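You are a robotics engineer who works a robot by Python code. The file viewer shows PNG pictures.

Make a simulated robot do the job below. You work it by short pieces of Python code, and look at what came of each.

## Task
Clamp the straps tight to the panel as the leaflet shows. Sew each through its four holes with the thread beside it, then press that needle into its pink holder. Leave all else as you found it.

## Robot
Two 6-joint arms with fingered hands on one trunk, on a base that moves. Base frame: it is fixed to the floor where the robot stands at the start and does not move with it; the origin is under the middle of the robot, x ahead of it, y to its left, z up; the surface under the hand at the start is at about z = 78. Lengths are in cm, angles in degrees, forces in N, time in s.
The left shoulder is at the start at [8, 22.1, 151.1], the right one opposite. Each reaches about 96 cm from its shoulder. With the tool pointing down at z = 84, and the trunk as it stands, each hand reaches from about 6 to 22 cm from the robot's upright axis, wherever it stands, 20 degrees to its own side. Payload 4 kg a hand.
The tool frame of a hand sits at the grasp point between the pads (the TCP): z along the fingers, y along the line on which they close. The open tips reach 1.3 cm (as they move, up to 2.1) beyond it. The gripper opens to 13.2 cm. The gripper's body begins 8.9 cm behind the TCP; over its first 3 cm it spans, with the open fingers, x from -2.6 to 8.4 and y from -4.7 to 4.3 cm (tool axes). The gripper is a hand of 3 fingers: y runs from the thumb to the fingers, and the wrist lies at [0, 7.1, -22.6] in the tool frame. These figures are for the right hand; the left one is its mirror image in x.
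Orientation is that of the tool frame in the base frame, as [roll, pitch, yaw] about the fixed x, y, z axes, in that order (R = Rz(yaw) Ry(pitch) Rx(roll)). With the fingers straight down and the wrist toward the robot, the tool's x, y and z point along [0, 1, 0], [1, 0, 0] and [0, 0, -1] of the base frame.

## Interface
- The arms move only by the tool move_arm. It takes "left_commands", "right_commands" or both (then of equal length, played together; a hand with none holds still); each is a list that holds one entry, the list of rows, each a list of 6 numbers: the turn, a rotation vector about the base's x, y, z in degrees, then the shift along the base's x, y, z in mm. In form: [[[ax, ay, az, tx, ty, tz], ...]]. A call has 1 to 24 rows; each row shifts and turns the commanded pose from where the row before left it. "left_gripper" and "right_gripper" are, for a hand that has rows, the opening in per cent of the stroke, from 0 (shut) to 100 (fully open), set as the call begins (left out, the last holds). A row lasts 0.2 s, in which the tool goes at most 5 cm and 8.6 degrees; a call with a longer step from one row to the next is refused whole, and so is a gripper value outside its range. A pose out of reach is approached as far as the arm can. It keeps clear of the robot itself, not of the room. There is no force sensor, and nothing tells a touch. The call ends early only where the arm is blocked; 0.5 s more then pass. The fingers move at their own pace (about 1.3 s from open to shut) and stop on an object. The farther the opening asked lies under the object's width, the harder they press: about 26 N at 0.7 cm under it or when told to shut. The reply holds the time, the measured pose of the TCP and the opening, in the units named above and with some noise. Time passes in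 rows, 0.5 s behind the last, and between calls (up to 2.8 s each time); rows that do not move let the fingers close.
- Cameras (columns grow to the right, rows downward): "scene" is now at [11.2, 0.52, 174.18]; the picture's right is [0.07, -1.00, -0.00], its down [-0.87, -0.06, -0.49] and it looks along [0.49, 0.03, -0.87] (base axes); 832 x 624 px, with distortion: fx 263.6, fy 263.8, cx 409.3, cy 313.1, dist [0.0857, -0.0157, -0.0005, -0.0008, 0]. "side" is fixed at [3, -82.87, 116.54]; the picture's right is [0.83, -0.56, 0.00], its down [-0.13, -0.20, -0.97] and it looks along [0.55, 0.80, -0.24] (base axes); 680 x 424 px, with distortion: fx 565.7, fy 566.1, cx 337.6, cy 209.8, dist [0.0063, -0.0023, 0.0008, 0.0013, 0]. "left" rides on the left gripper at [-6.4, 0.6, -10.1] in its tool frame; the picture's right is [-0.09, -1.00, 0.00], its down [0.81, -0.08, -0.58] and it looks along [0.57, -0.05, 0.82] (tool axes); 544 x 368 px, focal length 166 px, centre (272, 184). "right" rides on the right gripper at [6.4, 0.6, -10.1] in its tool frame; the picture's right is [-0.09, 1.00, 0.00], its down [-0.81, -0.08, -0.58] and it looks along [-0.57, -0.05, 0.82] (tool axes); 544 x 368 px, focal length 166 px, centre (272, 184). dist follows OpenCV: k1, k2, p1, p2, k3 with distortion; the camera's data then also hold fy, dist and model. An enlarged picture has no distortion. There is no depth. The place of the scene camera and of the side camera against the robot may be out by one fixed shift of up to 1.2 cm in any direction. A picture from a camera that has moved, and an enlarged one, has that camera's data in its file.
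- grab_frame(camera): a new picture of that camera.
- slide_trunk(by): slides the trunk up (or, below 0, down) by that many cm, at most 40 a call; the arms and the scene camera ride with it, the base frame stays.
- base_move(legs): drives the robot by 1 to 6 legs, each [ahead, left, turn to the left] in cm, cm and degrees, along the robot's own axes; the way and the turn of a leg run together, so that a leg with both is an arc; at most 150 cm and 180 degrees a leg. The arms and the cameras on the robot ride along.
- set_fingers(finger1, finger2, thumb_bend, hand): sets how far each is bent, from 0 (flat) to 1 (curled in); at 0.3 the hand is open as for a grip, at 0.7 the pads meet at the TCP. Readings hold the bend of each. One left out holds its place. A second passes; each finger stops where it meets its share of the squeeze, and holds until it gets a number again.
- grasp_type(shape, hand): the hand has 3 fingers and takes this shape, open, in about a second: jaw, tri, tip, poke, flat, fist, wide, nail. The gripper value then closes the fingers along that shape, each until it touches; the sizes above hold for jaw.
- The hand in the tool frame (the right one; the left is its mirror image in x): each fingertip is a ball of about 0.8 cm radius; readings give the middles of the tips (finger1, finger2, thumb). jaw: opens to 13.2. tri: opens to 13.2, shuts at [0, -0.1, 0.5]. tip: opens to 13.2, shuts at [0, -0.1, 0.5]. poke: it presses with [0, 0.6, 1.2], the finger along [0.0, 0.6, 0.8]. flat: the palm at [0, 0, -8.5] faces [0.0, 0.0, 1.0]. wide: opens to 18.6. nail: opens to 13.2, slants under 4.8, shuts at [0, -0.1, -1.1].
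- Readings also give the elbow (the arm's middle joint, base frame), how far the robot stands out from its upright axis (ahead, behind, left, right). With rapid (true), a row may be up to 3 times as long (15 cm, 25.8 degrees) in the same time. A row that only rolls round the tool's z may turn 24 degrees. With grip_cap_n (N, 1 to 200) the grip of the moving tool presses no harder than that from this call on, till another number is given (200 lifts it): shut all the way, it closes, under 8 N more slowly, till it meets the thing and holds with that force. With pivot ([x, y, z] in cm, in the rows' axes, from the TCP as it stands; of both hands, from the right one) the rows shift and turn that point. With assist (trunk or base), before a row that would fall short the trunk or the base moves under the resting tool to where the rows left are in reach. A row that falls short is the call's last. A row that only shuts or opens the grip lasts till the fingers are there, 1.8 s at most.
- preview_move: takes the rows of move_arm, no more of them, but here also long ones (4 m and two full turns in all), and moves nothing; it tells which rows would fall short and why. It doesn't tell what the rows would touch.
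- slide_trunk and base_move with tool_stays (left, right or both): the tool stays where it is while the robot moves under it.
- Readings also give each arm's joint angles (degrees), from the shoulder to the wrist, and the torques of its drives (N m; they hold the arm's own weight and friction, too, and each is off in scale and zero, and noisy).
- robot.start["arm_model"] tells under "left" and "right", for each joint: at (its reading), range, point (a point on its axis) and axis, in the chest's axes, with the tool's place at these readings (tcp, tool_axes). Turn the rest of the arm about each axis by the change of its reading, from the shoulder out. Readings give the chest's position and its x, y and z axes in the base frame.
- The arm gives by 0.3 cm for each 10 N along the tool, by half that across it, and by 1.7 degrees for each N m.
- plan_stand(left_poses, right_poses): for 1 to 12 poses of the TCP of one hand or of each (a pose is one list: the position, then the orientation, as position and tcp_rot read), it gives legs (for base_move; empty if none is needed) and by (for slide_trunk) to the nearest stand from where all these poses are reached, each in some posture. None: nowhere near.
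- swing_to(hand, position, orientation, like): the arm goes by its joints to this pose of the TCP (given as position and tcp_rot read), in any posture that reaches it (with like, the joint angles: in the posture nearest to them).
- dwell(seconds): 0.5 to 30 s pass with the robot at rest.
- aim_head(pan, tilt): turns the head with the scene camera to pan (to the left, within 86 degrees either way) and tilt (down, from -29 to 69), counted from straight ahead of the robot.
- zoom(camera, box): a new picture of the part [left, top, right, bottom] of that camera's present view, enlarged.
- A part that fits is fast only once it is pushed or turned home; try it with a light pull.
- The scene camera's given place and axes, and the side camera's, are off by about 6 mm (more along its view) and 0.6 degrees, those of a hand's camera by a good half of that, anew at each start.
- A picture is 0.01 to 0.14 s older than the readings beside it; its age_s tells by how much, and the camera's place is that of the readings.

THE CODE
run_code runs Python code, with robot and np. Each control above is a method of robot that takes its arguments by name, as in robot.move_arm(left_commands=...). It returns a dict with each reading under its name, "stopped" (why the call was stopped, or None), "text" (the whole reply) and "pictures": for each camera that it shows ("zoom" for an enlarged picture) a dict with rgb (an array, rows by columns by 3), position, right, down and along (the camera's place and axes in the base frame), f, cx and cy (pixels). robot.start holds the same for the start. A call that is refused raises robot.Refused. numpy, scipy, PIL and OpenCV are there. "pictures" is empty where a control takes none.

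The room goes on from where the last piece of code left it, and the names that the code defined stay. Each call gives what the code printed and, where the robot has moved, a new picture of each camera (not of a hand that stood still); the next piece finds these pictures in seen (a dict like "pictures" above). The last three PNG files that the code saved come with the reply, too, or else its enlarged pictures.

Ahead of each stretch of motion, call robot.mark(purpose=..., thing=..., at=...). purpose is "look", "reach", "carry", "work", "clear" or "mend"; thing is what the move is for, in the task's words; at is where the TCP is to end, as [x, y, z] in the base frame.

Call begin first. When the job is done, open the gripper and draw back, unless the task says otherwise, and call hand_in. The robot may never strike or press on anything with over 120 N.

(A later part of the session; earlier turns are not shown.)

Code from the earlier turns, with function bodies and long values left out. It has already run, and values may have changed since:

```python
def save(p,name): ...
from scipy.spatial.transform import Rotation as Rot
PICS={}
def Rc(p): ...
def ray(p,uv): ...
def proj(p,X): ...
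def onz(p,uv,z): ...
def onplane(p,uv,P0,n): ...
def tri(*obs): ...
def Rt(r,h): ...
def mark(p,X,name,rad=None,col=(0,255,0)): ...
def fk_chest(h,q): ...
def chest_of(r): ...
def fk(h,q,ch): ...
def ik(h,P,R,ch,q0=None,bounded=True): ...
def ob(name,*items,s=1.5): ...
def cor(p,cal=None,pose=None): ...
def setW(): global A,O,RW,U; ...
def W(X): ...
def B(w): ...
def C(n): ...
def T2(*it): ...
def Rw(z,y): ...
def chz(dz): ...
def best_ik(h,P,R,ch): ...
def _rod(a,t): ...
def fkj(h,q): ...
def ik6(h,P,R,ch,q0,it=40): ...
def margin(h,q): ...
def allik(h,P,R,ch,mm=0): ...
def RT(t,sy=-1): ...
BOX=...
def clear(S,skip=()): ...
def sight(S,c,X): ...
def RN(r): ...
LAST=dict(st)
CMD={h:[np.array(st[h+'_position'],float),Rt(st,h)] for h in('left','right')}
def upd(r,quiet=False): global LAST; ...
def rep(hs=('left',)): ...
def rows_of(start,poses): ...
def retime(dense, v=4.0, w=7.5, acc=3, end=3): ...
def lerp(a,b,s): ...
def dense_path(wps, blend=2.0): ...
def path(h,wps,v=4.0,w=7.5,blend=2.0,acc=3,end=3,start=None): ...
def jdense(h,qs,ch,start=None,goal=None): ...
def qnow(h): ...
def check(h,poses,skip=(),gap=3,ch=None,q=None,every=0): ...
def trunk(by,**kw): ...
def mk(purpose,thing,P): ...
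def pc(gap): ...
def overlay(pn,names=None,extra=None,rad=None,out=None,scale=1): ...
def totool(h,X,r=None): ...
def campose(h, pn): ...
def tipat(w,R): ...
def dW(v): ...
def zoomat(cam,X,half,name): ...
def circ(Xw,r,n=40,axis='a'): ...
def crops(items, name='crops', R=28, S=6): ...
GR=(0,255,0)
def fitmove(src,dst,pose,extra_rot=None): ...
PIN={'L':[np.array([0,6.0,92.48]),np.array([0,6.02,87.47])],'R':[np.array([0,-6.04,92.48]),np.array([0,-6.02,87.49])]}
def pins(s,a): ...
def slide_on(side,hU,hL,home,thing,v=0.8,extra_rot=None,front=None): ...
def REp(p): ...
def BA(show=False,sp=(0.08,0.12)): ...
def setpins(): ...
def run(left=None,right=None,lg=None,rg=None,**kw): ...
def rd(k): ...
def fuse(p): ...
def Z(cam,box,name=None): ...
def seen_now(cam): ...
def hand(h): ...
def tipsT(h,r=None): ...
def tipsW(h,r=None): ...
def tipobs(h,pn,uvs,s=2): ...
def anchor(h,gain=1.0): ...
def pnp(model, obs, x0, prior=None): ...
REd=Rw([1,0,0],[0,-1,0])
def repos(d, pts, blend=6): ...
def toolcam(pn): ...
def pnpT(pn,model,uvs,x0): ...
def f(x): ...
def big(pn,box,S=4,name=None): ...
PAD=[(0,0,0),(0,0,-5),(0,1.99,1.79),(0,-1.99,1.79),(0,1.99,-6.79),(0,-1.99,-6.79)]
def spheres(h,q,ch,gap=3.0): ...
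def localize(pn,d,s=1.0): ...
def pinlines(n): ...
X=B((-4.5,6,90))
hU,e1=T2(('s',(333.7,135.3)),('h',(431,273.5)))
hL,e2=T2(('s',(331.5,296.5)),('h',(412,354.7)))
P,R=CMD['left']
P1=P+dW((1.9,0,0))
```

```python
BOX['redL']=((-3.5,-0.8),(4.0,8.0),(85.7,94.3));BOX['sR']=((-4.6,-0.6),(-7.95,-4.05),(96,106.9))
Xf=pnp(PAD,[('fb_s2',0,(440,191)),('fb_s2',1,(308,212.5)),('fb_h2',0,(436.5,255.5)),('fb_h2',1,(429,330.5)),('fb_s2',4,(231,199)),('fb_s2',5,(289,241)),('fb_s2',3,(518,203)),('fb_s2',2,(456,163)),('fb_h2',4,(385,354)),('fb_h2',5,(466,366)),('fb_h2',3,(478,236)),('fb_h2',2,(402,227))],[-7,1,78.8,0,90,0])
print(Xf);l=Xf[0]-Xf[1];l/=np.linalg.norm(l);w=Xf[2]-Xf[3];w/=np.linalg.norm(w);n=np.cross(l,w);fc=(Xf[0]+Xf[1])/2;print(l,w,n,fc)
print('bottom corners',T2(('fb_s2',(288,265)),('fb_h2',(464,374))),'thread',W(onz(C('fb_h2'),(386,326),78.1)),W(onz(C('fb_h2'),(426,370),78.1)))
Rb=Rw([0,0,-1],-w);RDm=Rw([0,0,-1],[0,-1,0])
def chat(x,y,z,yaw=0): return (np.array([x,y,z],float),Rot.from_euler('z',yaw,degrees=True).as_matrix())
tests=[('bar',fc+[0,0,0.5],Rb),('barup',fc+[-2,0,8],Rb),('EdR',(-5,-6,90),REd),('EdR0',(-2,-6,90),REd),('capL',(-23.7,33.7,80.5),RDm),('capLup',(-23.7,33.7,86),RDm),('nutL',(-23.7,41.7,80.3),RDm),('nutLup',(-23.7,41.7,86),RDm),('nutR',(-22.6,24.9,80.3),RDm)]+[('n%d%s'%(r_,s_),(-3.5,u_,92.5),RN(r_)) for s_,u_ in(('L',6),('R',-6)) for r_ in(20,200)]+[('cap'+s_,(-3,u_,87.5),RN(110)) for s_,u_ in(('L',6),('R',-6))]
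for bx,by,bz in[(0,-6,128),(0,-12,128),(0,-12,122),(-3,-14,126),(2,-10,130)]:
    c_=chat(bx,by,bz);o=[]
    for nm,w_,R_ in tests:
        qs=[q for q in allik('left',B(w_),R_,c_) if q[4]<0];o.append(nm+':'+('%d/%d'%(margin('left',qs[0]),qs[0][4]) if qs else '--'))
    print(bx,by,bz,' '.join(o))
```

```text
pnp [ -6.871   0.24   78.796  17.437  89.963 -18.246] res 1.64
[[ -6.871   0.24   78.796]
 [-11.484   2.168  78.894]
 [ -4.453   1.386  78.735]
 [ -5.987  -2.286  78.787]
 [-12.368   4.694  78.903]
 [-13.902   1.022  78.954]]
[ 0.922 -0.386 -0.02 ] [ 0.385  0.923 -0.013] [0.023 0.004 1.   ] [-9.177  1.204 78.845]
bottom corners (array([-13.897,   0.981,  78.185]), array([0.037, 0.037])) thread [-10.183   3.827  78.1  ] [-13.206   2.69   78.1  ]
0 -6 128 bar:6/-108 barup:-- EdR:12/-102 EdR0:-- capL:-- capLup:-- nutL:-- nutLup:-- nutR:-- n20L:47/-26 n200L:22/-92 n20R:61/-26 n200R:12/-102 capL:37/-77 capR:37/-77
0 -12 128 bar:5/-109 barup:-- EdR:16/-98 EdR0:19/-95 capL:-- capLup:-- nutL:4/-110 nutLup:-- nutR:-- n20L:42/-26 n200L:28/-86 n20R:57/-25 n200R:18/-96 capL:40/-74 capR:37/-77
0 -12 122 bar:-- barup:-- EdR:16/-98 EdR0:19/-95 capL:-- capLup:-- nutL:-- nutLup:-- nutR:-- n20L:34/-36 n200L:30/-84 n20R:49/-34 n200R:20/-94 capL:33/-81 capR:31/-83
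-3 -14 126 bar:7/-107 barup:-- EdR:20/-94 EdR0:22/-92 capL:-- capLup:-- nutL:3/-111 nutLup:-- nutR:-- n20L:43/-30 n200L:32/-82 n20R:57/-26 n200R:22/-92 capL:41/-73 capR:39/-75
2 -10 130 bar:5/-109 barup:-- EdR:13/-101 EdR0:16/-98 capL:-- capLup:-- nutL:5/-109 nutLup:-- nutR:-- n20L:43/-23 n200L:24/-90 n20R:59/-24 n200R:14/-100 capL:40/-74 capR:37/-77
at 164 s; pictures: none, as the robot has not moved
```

```python
def RDy(y): return Rw([0,0,-1],[np.cos(np.radians(y)),np.sin(np.radians(y)),0])
RDm=RDy(-130)
tests=[('bar',fc+[0,0,0.5],Rb),('barup',fc+[-2,0,6],Rb),('EdR',(-5,-6,90),REd),('EdR0',(-2,-6,90),REd),('capL',(-23.7,33.7,80.5),RDm),('capLup',(-23.7,33.7,85),RDm),('nutL',(-23.7,41.7,80.3),RDm),('nutLup',(-23.7,41.7,85),RDm),('nutR',(-22.6,24.9,80.3),RDm)]+[('n%d%s'%(r_,s_),(-3.5,u_,92.5),RN(r_)) for s_,u_ in(('L',6),('R',-6)) for r_ in(20,200)]+[('cap'+s_,(-3,u_,87.5),RN(110)) for s_,u_ in(('L',6),('R',-6))]
for bx,by,bz in[(0,-12,133),(0,-16,133),(2,-16,135),(4,-14,135),(0,-20,134),(3,-20,137)]:
    c_=chat(bx,by,bz);o=[]
    for nm,w_,R_ in tests:
        qs=[q for q in allik('left',B(w_),R_,c_) if q[4]<0];o.append(nm+':'+('%d/%d/%d'%(margin('left',qs[0]),qs[0][2],qs[0][4]) if qs else '--'))
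    print(bx,by,bz,' '.join(o))
```

```text
0 -12 133 bar:12/53/-102 barup:2/68/-112 EdR:16/37/-98 EdR0:19/26/-95 capL:25/121/-87 capLup:19/127/-94 nutL:25/121/-79 nutLup:18/128/-86 nutR:18/115/-96 n20L:50/96/-18 n200L:26/69/-88 n20R:65/81/-18 n200R:16/35/-98 capL:46/83/-68 capR:43/61/-71
0 -16 133 bar:12/60/-102 barup:3/73/-111 EdR:19/50/-95 EdR0:22/42/-92 capL:26/120/-83 capLup:20/126/-90 nutL:27/119/-76 nutLup:20/126/-84 nutR:22/116/-92 n20L:48/98/-20 n200L:30/74/-84 n20R:61/85/-17 n200R:20/48/-94 capL:49/87/-65 capR:44/68/-70
2 -16 135 bar:12/62/-102 barup:3/75/-111 EdR:18/49/-96 EdR0:21/42/-93 capL:26/120/-80 capLup:19/127/-86 nutL:27/119/-72 nutLup:20/126/-79 nutR:25/116/-89 n20L:48/98/-16 n200L:28/73/-86 n20R:61/85/-15 n200R:18/47/-96 capL:50/87/-64 capR:45/68/-69
4 -14 135 bar:10/65/-104 barup:1/78/-113 EdR:15/49/-99 EdR0:18/43/-96 capL:23/123/-81 capLup:16/130/-87 nutL:24/122/-72 nutLup:17/129/-79 nutR:23/118/-91 n20L:46/100/-15 n200L:25/75/-89 n20R:60/86/-17 n200R:15/48/-99 capL:47/88/-67 capR:42/68/-72
0 -20 134 bar:14/63/-100 barup:5/76/-109 EdR:23/56/-91 EdR0:25/49/-89 capL:28/118/-78 capLup:22/124/-85 nutL:23/115/-72 nutLup:21/122/-80 nutR:28/115/-86 n20L:48/98/-22 n200L:35/76/-79 n20R:59/87/-15 n200R:23/54/-91 capL:53/88/-61 capR:47/72/-67
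3 -20 137 bar:15/66/-99 barup:6/79/-108 EdR:20/54/-94 EdR0:23/48/-91 capL:29/117/-72 capLup:22/124/-79 nutL:22/114/-66 nutLup:20/121/-74 nutR:31/115/-82 n20L:49/97/-18 n200L:32/75/-82 n20R:60/86/-11 n200R:20/53/-94 capL:55/87/-59 capR:48/71/-66
at 164 s; pictures: none, as the robot has not moved
```

```python
P,R=CMD['left']
mk('clear','left brown bar',P+dW((-9,0,0)))
run(left=[(P+dW((-0.15,0,0)),R),(P+dW((-0.3,0,0)),R),(P+dW((-0.4,0,0)),R)],lg=pc(5.0))
run(left=path('left',[(P+dW((-10,-1,0)),R)],v=2.5,acc=4,end=2))
mk('mend','fallen brown bar',B(fc+[0,0,0.5]))
trunk(134-LAST['chest position'][2]);rep()
r=robot.base_move(legs=[[2.0,-26.0,0]],tool_stays='left');upd(r);rep();anchor('left');anchor('right');print(r['text'])
zoomat('side',B((-1,0,92)),9,'s');zoomat('scene',B((-8,0,83)),9,'h');overlay('h',['LUt','LLt','RUt','RLt','holdL','holdR','spoolL','spoolR'],[B(x) for x in Xf],out='h')
```

```text
left t 168.9 W [-11.894   4.983 105.23 ] meas-cmd [ 0.156 -0.002 -0.036] [ 0.  -0.1  0. ] gap 5.01 q [-50.  11. 100. -47. -34. 136.]
left t 174.9 W [-11.846   5.475 105.29 ] meas-cmd [0.205 0.49  0.024] [ 0.  -0.1  0. ] gap 5.01 q [-17. -14. 128.  20. -28.  75.]
t: 174.9
left_position: [57.79, -7.22, 105.29]
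left_tcp_rot: [179.4, 86.1, -166.8]
left_finger_gap: 5.01
left_shape: jaw
left_bend: [0.55, 0.55, 0.55]
left_fingertips: [[-1.19, 3.34, 0.49], [1.2, 3.18, 0.6], [-0.04, -3.39, 0.39]]
left_joint angles: [-17.4, -13.9, 0.0, 127.5, 19.5, -27.8, 74.7]
left_joint torques: [5.01, 3.22, 0.68, 9.41, -0.13, 0.89, -0.33]
left_elbow: [2.39, 4.37, 96.75]
right_position: [85.0, -69.33, 115.87]
right_tcp_rot: [129.0, -1.1, 65.9]
right_finger_gap: 2.92
right_shape: jaw
right_bend: [0.61, 0.61, 0.61]
right_fingertips: [[1.2, 2.34, 0.5], [-1.25, 2.34, 0.5], [0.01, -2.46, 0.37]]
right_joint angles: [19.3, 69.0, 0.0, 47.3, 0.2, -105.2, 5.1]
right_joint torques: [0.54, 27.86, 0.58, 7.83, -0.01, 0.21, -0.05]
right_elbow: [41.96, -53.38, 124.13]
trunk travel left (down, up): [-59.2, 24.8]
robot x, y, heading: [-0.4, -19.96, 0.0]
stands out: [88.7, 29.0, 30.9, 53.0]
chest position: [0.04, -19.49, 133.95]
chest axes: [[1.0, 0.0001, -0.0029], [-0.0001, 1.0, 0.0009], [0.0029, -0.0009, 1.0]]
head pan, tilt: [3.7, 60.1]
at 175 s; pictures: scene, right, left, side, s.png, h.png
```

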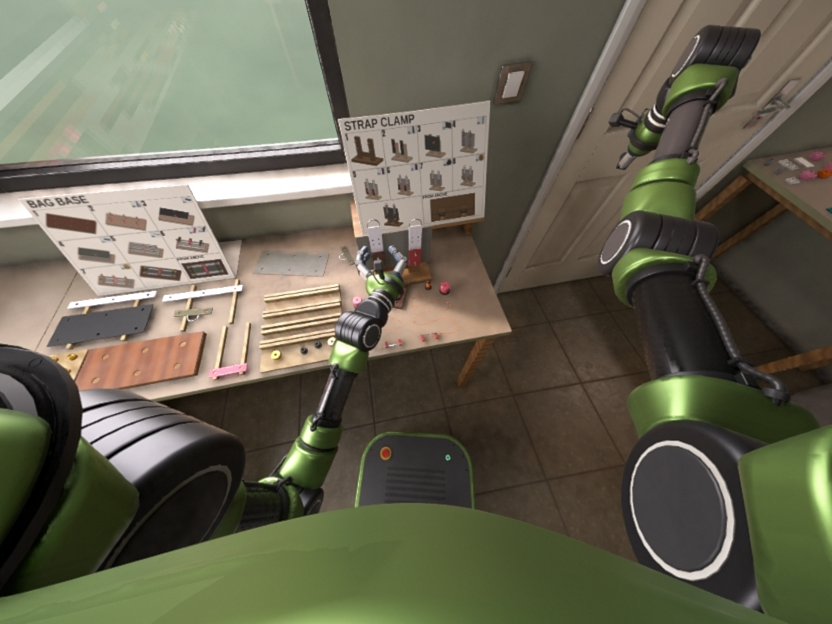

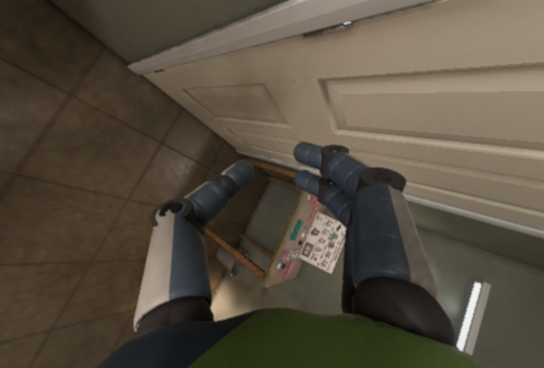

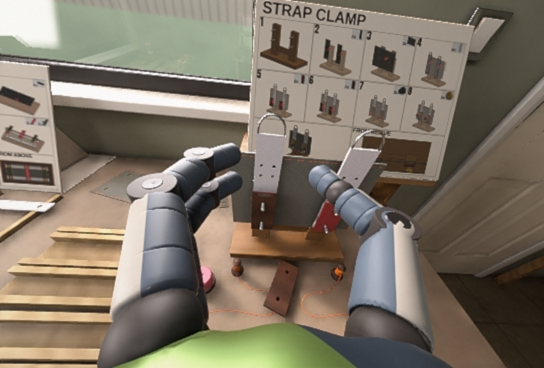

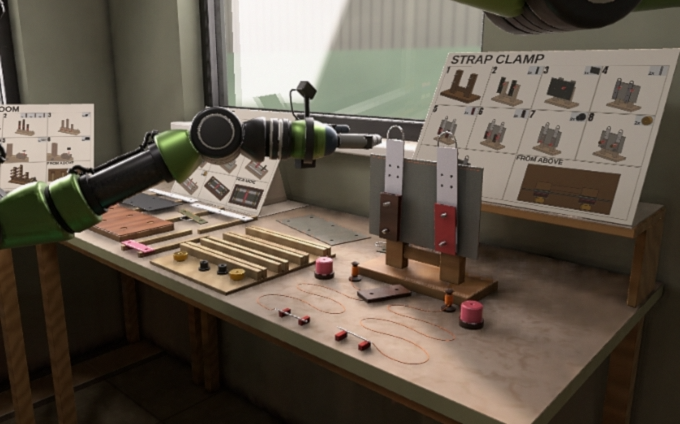

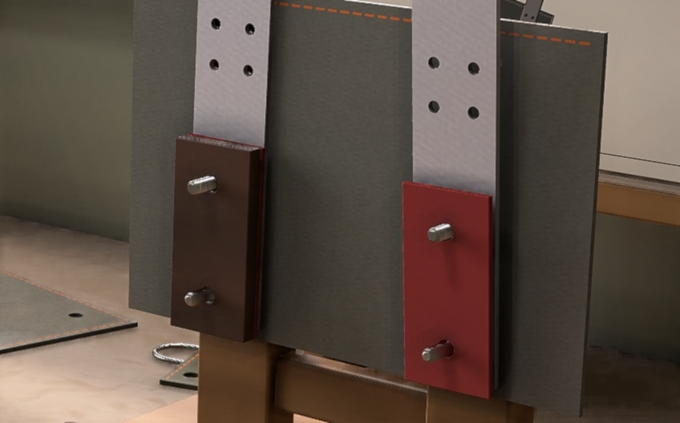

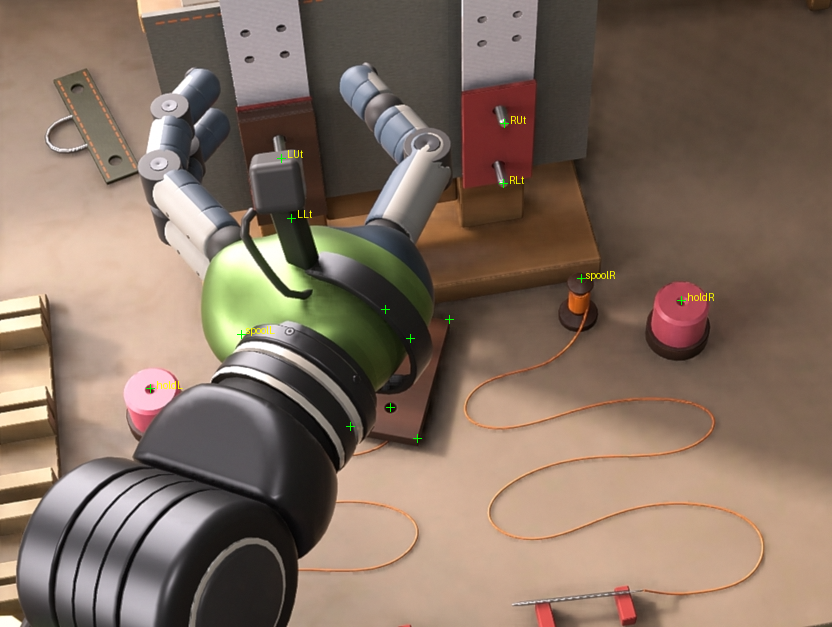

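```python
ch=chest_of(LAST);P,R=CMD['left']
Pab=B(fc+[0,0,3.5]);qb=[q for q in allik('left',Pab,Rb,ch) if q[4]<0][0];print(qb)
d2=jdense('left',[qnow('left'),qb],ch,goal=(Pab,Rb))
d2=repos(d2,[P,B((-14,4,97)),B((-11.5,1.8,87)),Pab],6)
p=retime(d2,v=3.2,w=8.3,acc=2,end=3)
check('left',p,gap=5,every=3)
```

```text
[ -21.044   30.336   68.21   -40.358 -104.383  -86.224]
   0 [-12.    5.4 104.8] [-18. -13. 126.  18. -29.  72.] [(8.4, 'sR', 'tip'), (9.0, 'sL', 'tip')]
   3 [-12.6   5.  102.4] [-18. -15. 124.  12. -35.  55.] [(8.9, 'sR', 'tip'), (9.6, 'sL', 'tip')]
   6 [-13.2   4.5  99.9] [-17. -16. 123.   7. -42.  36.] [(9.1, 'redL', 'tip'), (9.6, 'sR', 'tip')]
   9 [-13.4   4.   97.4] [-16. -15. 122.   2. -52.  17.] [(8.8, 'redL', 'tip'), (10.0, 'pan', 'tip')]
   12 [-13.3   3.5  94.8] [-14. -13. 121.  -4. -63.  -2.] [(8.6, 'redL', 'tip'), (9.7, 'pan', 'tip')]
   15 [-12.8   2.9  92.2] [-14.  -8. 119. -11. -76. -22.] [(7.6, 'redL', 'tip'), (8.4, 'sR', 'tip')]
   18 [-12.1   2.4  89.5] [-16.  -0. 114. -19. -88. -41.] [(7.0, 'spoolL', 'tip'), (7.2, 'redL', 'tip')]
   21 [-11.2   1.8  86.8] [-18.   9. 104. -28. -98. -60.] [(5.3, 'spoolL', 'tip'), (6.2, 'redL', 'tip')]
   24 [-10.1   1.4  84.2] [ -20.   21.   86.  -36. -104.  -78.] [(3.7, 'spoolL', 'tip'), (4.4, 'table', 'tip')]
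   27 [-9.2  1.2 82.3] [ -21.   30.   68.  -40. -104.  -86.] [(1.3, 'sR', 'wrist'), (2.1, 'redL', 'palm')]
left 28 rows; ikerr 0.0 joint margin (np.float64(10.5), 26, array([ -21.,   29.,   72.,  -40., -104.,  -85.])) max step 8 end q [ -21.   30.   68.  -40. -104.  -86.] 
   clear [(1.3, 'sR', 'wrist', 27), (2.1, 'redL', 'palm', 27), (2.3, 'pan', 'box', 27), (3.3, 'spoolL', 'tip', 25)]
at 175 s; pictures: none, as the robot has not moved
```

```python
a,_=T2(('s',(434,62)),('h',(482,19)));b,_=T2(('s',(433.5,106)),('h',(482,43)));c_,_=T2(('s',(403,184)),('h',(463,90)));print(a,b,c_)
BOX['sR']=((-3.9,-0.6),(-7.95,-4.05),(96,106.9))
check('left',[(B(fc+[0,0,0]),Rb)],gap=5,q=qb,skip=('table',))
mk('mend','fallen brown bar',B(fc))
r=robot.grasp_type(shape='nail',hand='left');upd(r);print(r['left_fingertips'],r['left_finger_gap'],r['left_bend'])
run(left=p,lg=pc(4.8));rep();print(LAST['left_fingertips'],LAST['left_bend'])
zoomat('side',B(fc+[0,0,2]),6,'s');zoomat('left',B(fc+[0,0,1]),6,'l');overlay('l',None,[B(x) for x in Xf],out='l',scale=2)
```

```text
[-2.41  -5.068 99.219] [-2.289 -5.076 97.43 ] [-2.337 -3.968 94.132]
left 1 rows; ikerr 0.0 joint margin (np.float64(15.1), 0, array([ -21.,   30.,   62.,  -40., -100.,  -82.])) max step 6 end q [ -21.   30.   62.  -40. -100.  -82.] 
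   clear [(1.7, 'standbase', 'tip', 0), (2.0, 'sR', 'wrist', 0), (2.1, 'redL', 'palm', 0)]
[[-1.2, 7.28, 0.43], [1.16, 7.25, 0.57], [-0.05, -7.43, 0.43]] 13.13 [0.31, 0.31, 0.3]
left t 182.6 W [-9.144  1.126 82.41 ] meas-cmd [ 0.033 -0.078  0.065] [ 0.2 -0.1  0.1] gap 4.84 q [ -21.   29.   70.  -41. -105.  -87.]
[[-1.16, 3.11, -1.1], [1.27, 3.24, -1.07], [0.02, -3.35, -1.12]] [0.59, 0.59, 0.48]
at 183 s; pictures: scene, left, side, s.png, l.png
```

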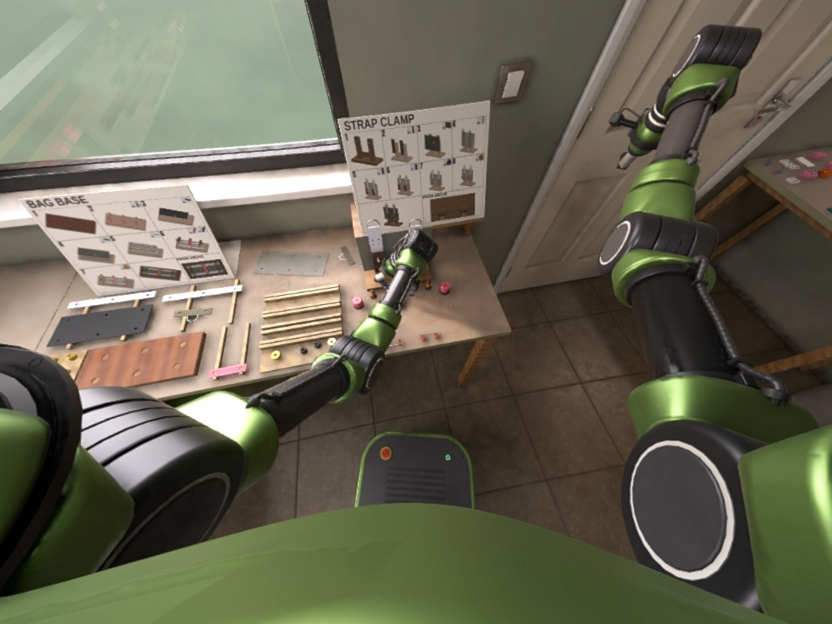

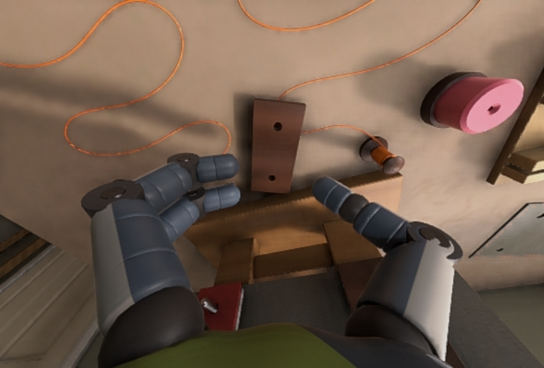

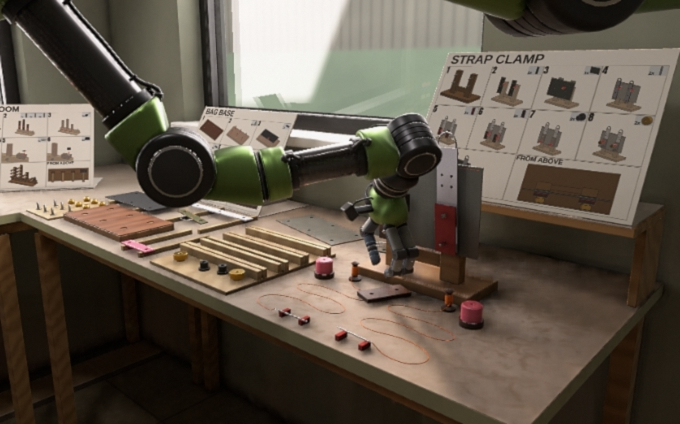

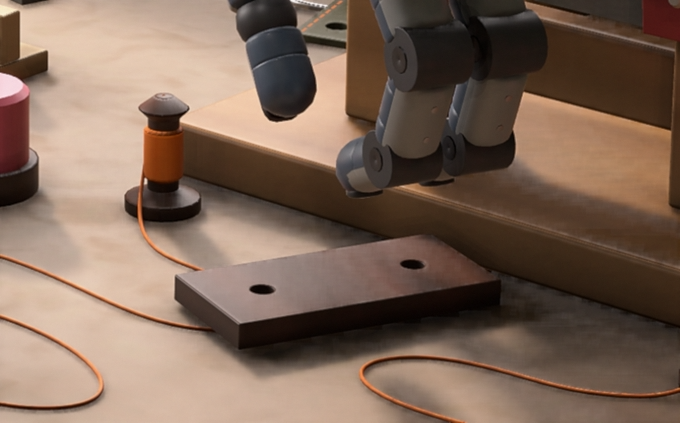

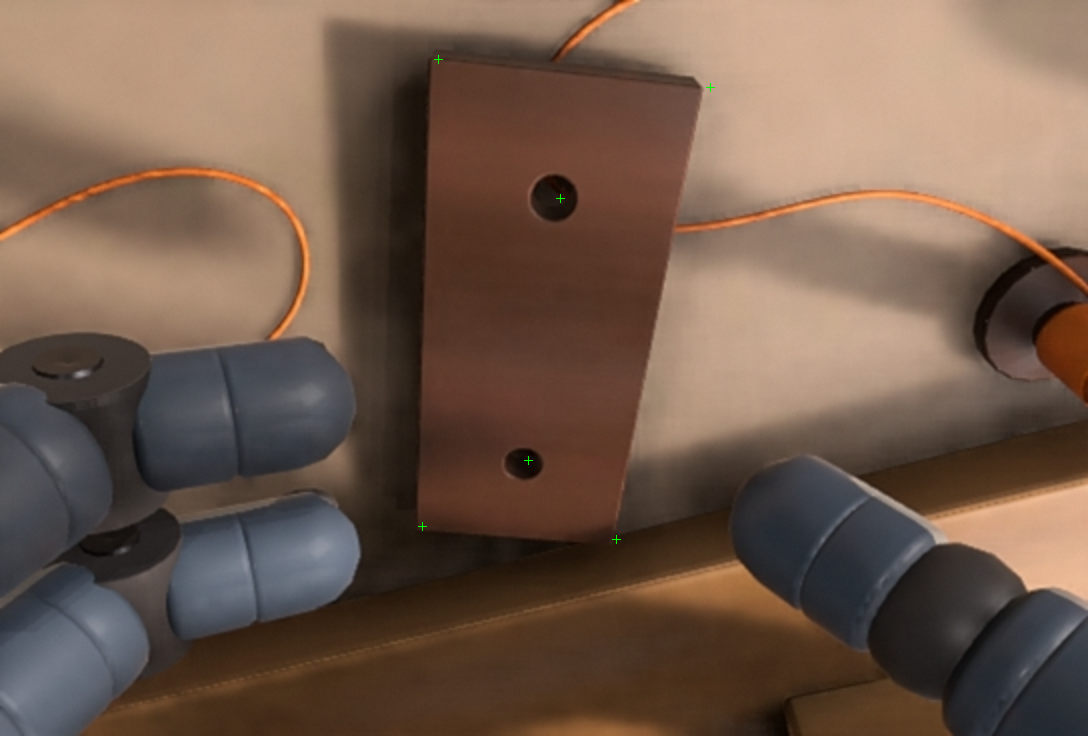

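```python
P,R=CMD['left'];Pg=B(fc);Pg[2]=77.85;Pg=Pg+R[:,1]*0.05
run(left=path('left',[(Pg,R)],v=1.3,acc=2,end=4));rep();print(LAST['left_fingertips'])
zoomat('side',B(fc+[0,0,1]),5,'s0')
run(left=[tuple(CMD['left'])],lg=0,grip_cap_n=5);rep();print(LAST['left_fingertips'])
zoomat('side',B(fc+[0,0,1]),5,'s');Z('left',[215,110,345,235],'l')
```

```text
left t 184.2 W [-9.23   1.322 77.88 ] meas-cmd [-0.034  0.164  0.03 ] [ 0.1 -0.1  0.1] gap 4.84 q [-21.  30.  63. -40. -99. -82.]
[[-1.16, 3.11, -1.1], [1.27, 3.24, -1.07], [0.02, -3.35, -1.12]]
left t 185.3 W [-9.218  1.329 77.87 ] meas-cmd [-0.021  0.171  0.02 ] [ 0.1 -0.1  0.1] gap 3.69 q [-21.  30.  63. -40. -99. -82.]
[[-1.26, 2.75, -1.08], [1.16, 2.75, -1.09], [0.07, -2.6, -1.35]]
at 185 s; pictures: scene, left, side, s0.png, s.png, l.png
```

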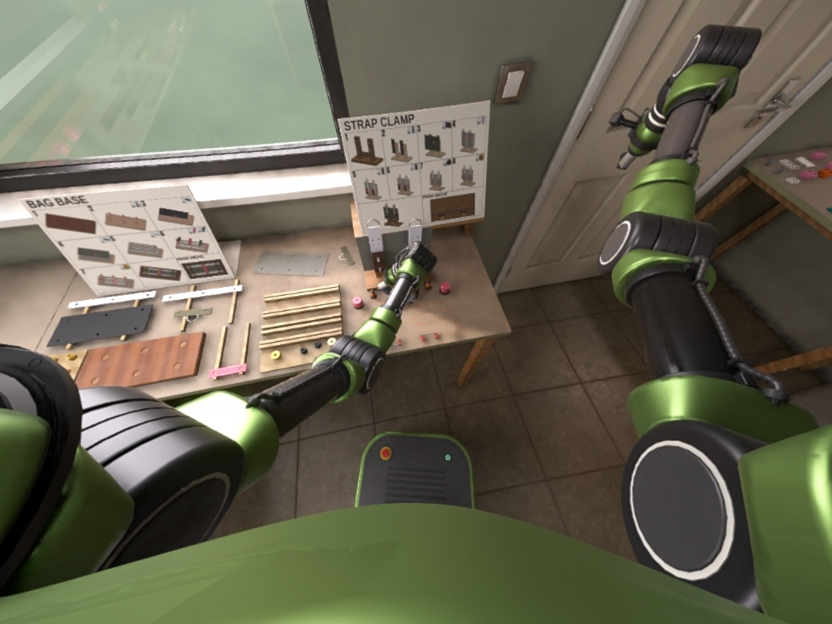

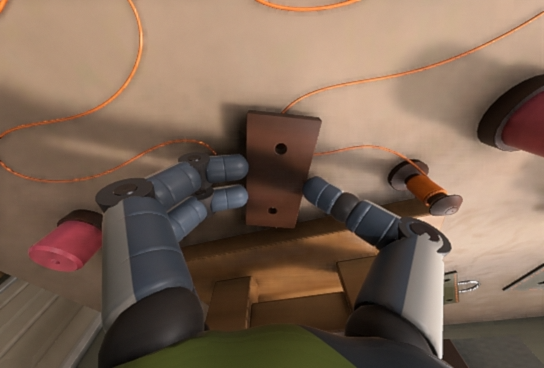

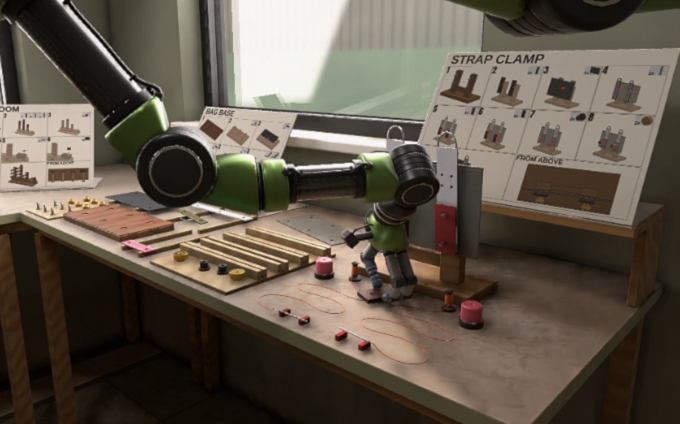

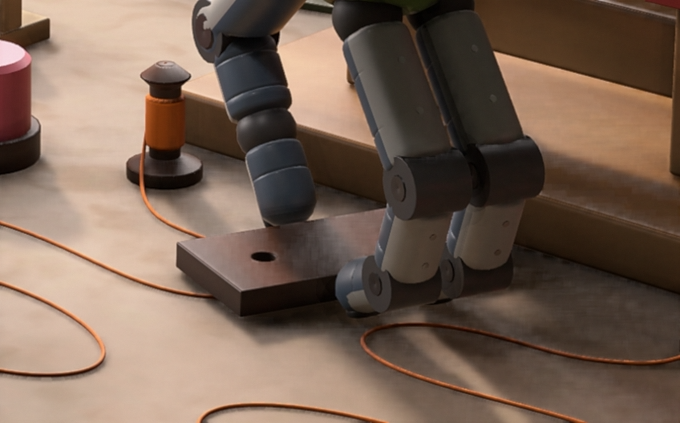

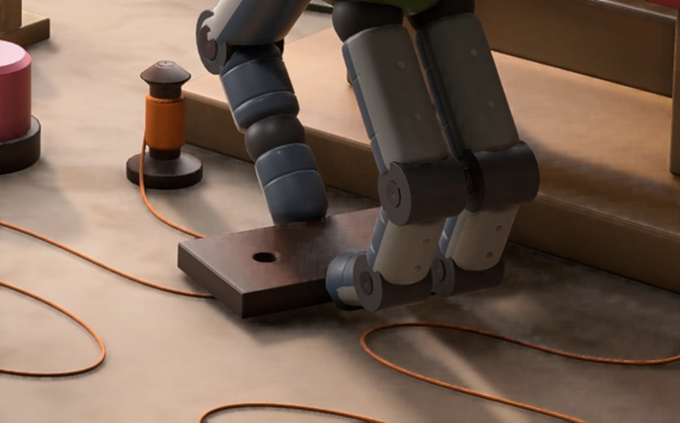

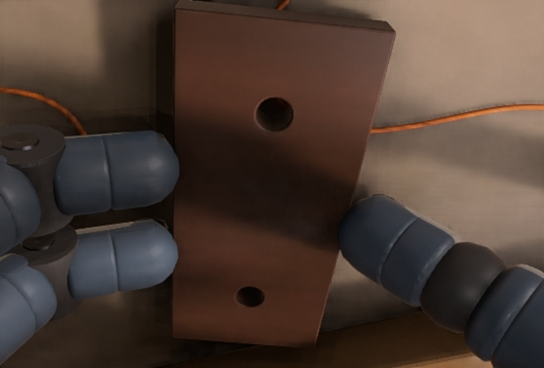

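```python
rep(('left','right'))
print(hand('left'))
print(CMD)
print(tipsW('left'))
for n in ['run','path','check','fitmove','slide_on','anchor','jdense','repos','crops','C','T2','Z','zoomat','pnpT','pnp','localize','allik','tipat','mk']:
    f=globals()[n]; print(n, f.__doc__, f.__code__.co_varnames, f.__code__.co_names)
Xb=B(np.array([-9.18,1.2,78.85]))
zoomat('side',Xb,50,'g_s'); zoomat('scene',Xb,35,'g_h'); Z('left',[136,60,408,244],'g_l')
```

```text
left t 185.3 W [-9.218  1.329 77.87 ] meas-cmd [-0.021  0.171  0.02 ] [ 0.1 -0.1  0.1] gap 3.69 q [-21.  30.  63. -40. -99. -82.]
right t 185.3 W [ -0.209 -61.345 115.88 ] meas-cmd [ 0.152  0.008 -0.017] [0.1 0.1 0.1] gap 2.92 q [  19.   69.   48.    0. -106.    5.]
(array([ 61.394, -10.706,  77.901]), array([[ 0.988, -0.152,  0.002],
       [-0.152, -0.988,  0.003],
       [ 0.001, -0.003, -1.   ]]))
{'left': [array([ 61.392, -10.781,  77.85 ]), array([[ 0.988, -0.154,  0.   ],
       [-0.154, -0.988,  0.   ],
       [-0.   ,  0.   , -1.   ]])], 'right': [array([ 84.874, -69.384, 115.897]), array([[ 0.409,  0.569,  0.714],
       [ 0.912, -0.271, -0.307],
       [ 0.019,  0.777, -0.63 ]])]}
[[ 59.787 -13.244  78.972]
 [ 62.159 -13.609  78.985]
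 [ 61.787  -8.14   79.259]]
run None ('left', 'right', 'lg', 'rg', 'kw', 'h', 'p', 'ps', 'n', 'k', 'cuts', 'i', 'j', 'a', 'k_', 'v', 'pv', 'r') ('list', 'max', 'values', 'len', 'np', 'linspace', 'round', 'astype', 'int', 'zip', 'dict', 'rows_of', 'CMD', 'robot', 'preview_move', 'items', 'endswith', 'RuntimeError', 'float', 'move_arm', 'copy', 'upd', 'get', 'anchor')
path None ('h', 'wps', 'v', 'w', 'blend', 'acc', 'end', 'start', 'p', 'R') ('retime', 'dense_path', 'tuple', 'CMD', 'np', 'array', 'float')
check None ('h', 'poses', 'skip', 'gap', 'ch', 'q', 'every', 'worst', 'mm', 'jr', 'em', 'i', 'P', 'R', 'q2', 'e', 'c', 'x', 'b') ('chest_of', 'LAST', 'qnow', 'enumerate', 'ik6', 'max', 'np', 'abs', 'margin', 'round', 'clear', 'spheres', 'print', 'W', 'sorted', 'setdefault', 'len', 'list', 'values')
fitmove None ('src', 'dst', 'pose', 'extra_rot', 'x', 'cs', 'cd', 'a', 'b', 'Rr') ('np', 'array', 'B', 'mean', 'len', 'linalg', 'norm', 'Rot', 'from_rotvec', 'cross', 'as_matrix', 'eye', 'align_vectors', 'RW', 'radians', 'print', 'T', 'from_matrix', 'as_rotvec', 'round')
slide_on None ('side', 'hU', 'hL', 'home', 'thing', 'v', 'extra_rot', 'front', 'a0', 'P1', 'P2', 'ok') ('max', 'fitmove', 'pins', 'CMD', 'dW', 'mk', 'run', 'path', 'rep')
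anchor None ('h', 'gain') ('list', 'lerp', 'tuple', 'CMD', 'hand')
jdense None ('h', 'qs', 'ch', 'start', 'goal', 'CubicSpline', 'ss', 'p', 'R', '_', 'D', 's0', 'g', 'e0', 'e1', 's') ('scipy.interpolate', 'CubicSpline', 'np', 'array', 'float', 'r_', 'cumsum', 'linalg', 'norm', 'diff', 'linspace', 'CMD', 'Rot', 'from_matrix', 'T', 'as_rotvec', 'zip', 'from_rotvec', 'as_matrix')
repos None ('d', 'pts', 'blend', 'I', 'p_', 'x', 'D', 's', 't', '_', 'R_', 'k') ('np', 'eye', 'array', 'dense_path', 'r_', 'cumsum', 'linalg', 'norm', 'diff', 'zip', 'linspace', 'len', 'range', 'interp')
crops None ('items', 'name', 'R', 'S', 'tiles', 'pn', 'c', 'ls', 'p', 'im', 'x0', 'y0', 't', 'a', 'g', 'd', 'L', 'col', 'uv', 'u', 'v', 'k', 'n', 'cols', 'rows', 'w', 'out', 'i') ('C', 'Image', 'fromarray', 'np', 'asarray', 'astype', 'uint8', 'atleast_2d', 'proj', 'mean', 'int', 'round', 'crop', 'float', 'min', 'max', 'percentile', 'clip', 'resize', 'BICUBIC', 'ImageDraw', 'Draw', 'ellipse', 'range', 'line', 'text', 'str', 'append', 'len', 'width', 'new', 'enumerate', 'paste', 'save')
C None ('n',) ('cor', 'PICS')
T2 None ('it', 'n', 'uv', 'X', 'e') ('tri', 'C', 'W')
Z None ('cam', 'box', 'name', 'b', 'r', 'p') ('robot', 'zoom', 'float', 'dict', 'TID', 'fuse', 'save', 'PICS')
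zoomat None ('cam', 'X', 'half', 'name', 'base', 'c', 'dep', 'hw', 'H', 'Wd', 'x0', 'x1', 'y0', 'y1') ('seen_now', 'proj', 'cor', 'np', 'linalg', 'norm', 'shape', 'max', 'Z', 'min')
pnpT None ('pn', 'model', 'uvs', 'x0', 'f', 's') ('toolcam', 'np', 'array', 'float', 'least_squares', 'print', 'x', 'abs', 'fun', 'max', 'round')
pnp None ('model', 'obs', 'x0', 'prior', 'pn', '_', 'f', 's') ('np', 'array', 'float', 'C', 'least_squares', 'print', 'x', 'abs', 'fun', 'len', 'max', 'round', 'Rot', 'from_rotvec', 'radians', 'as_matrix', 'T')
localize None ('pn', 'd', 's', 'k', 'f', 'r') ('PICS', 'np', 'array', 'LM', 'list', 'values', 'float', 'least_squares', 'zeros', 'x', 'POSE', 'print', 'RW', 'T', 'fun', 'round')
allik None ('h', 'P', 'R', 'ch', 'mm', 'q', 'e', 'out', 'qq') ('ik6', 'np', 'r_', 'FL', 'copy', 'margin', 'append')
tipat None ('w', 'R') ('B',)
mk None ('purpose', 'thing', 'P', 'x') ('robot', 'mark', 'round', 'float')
at 185 s; pictures: g_s.png, g_h.png, g_l.png
```

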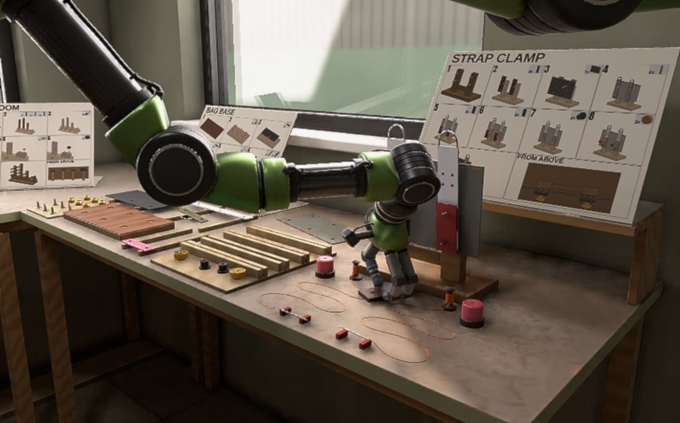

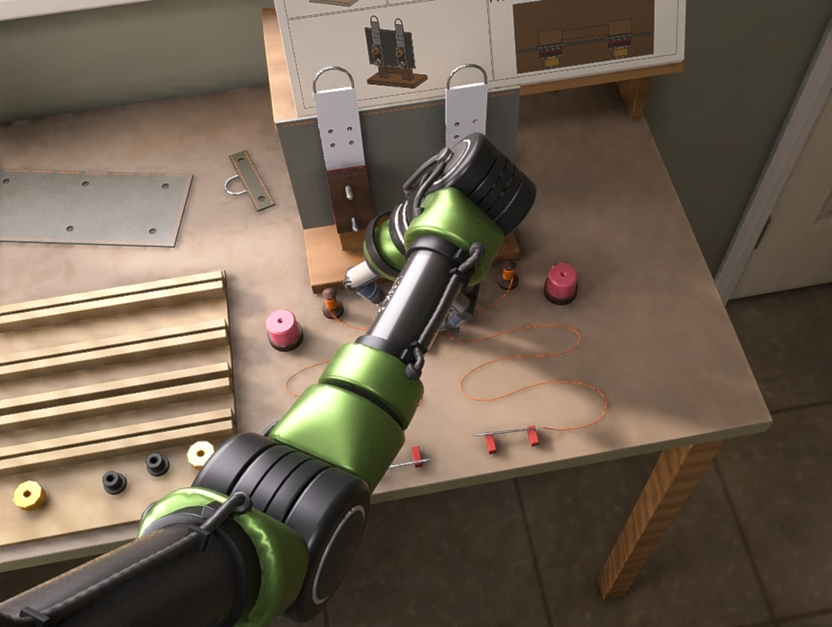

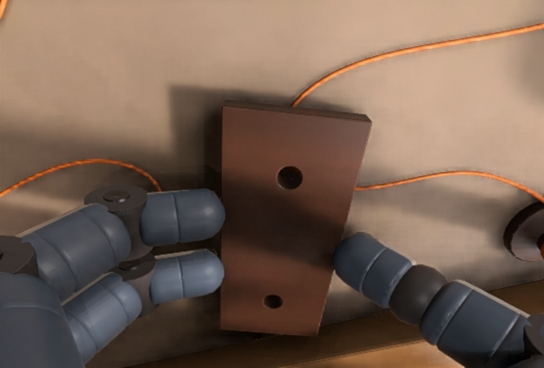

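```python
P0,R0=CMD['left']; P0=P0.copy(); R0=R0.copy()
piv=np.array([0,2.75,-0.15])
R1=R0@Rot.from_euler('x',-3,degrees=True).as_matrix()
P1=P0+R0@piv-R1@piv+np.array([0,0,-0.05])
print(W(P1))
mk('mend','brown bar',P1+[0,0,2.1])
poses=[lerp((P0,R0),(P1,R1),0.5),(P1,R1),(P1,R1),(P1+[0,0,0.2],R1),(P1+[0,0,0.7],R1),(P1+[0,0,1.5],R1),(P1+[0,0,2.1],R1)]
run(left=poses)
rep(); print([W(t) for t in tipsW('left')]); print(LAST['left_fingertips'])
Xb=B(np.array([-9.18,1.2,80.85]))
zoomat('side',Xb,10,'g_s'); Z('left',[136,60,408,244],'g_l')
```

```text
[-9.201  1.147 77.656]
left t 187.3 W [-9.156  1.036 79.94 ] meas-cmd [ 0.045 -0.111  0.184] [ 0.  -0.2  0.2] gap 2.08 q [ -20.   29.   68.  -37. -102.  -85.]
[array([-11.045,  -0.201,  81.127]), array([-8.808, -1.072, 81.181]), array([-8.457,  2.907, 81.068])]
[[-1.14, 1.93, -1.04], [1.22, 1.88, -1.09], [-0.01, -1.93, -1.17]]
at 188 s; pictures: scene, left, side, g_s.png, g_l.png
```

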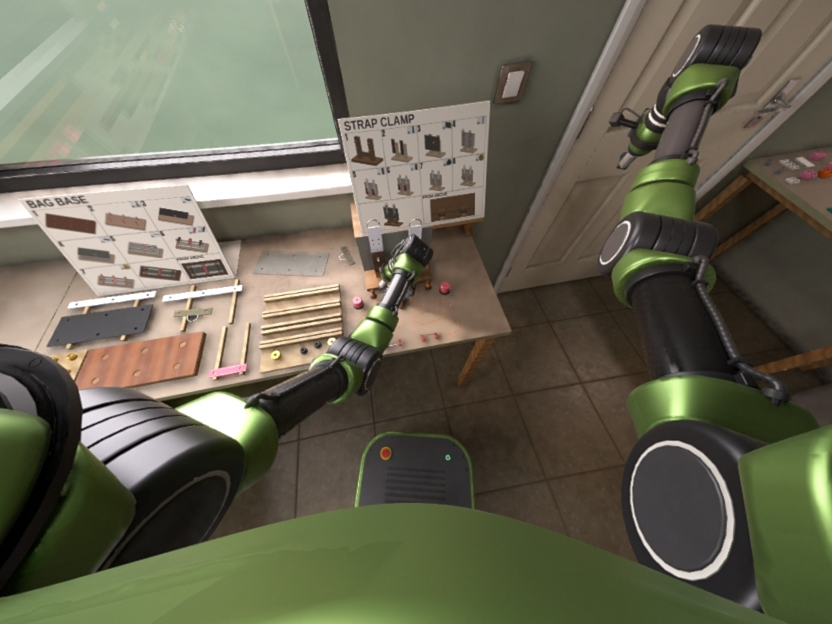

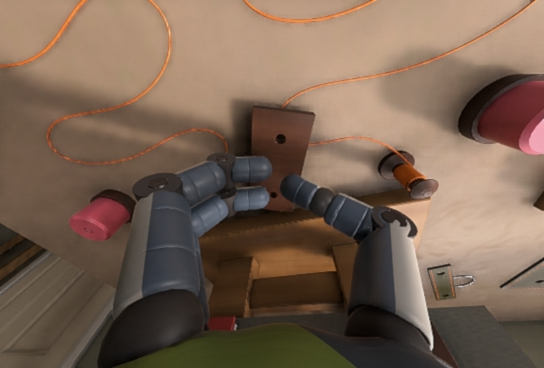

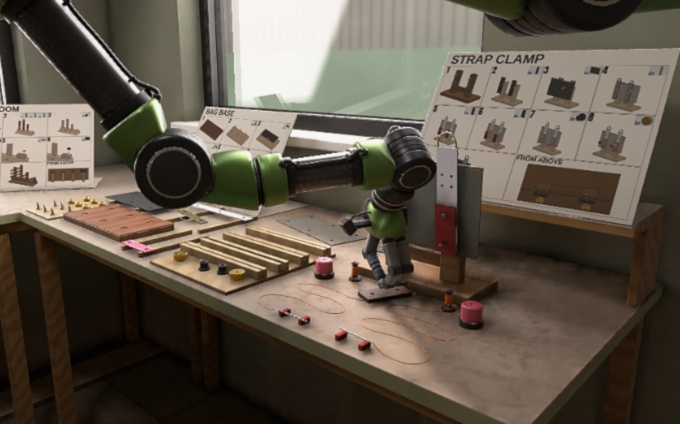

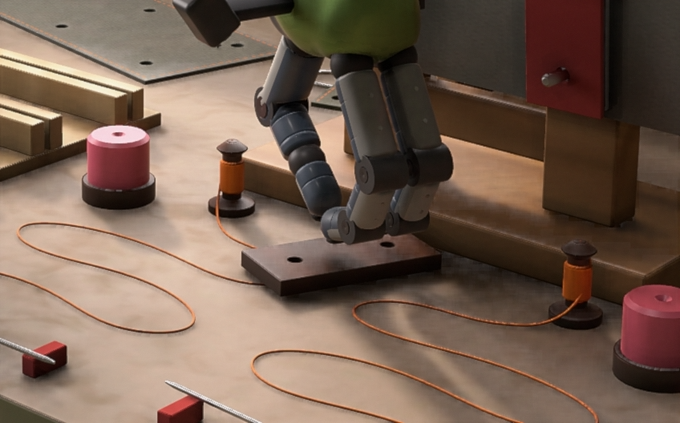

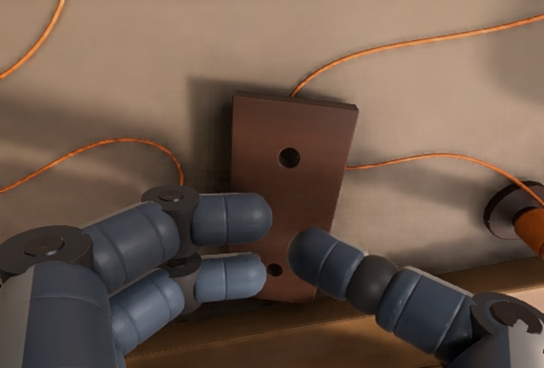

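```python
rep(); print(LAST['left_fingertips'], LAST['left_bend'])
Xt=B(np.array([-9.18,1.0,80.6]))
p=zoomat('side',Xt,4.5,'g_s')
print(PICS['g_s']['f'])
Z('left',[215,140,335,230],'g_l')
from PIL import Image, ImageEnhance
im=Image.fromarray(np.asarray(PICS['g_s']['rgb']).astype(np.uint8)); 
a=np.asarray(im).astype(float)/255; a=(a**0.6*255).astype(np.uint8); im=Image.fromarray(a).resize((1360,848),Image.BICUBIC)
from PIL import ImageDraw
d=ImageDraw.Draw(im)
for t in tipsW('left'):
    uv=np.array(proj(C('g_s'),t)).ravel()*2; r=0.8*PICS['g_s']['f']/np.linalg.norm(t-C('g_s')['position'])*2
    d.ellipse([uv[0]-r,uv[1]-r,uv[0]+r,uv[1]+r],outline=(0,255,0))
im.save('fing.png')
a=np.asarray(PICS['g_l']['rgb']).astype(float)/255; Image.fromarray((a**0.6*255).astype(np.uint8)).resize((1088,736),Image.BICUBIC).save('fing2.png')
```

```text
left t 187.3 W [-9.156  1.036 79.94 ] meas-cmd [ 0.045 -0.111  0.184] [ 0.  -0.2  0.2] gap 2.08 q [ -20.   29.   68.  -37. -102.  -85.]
[[-1.14, 1.93, -1.04], [1.22, 1.88, -1.09], [-0.01, -1.93, -1.17]] [0.69, 0.69, 0.49]
3390.3
at 188 s; pictures: g_l.png, fing.png, fing2.png
```

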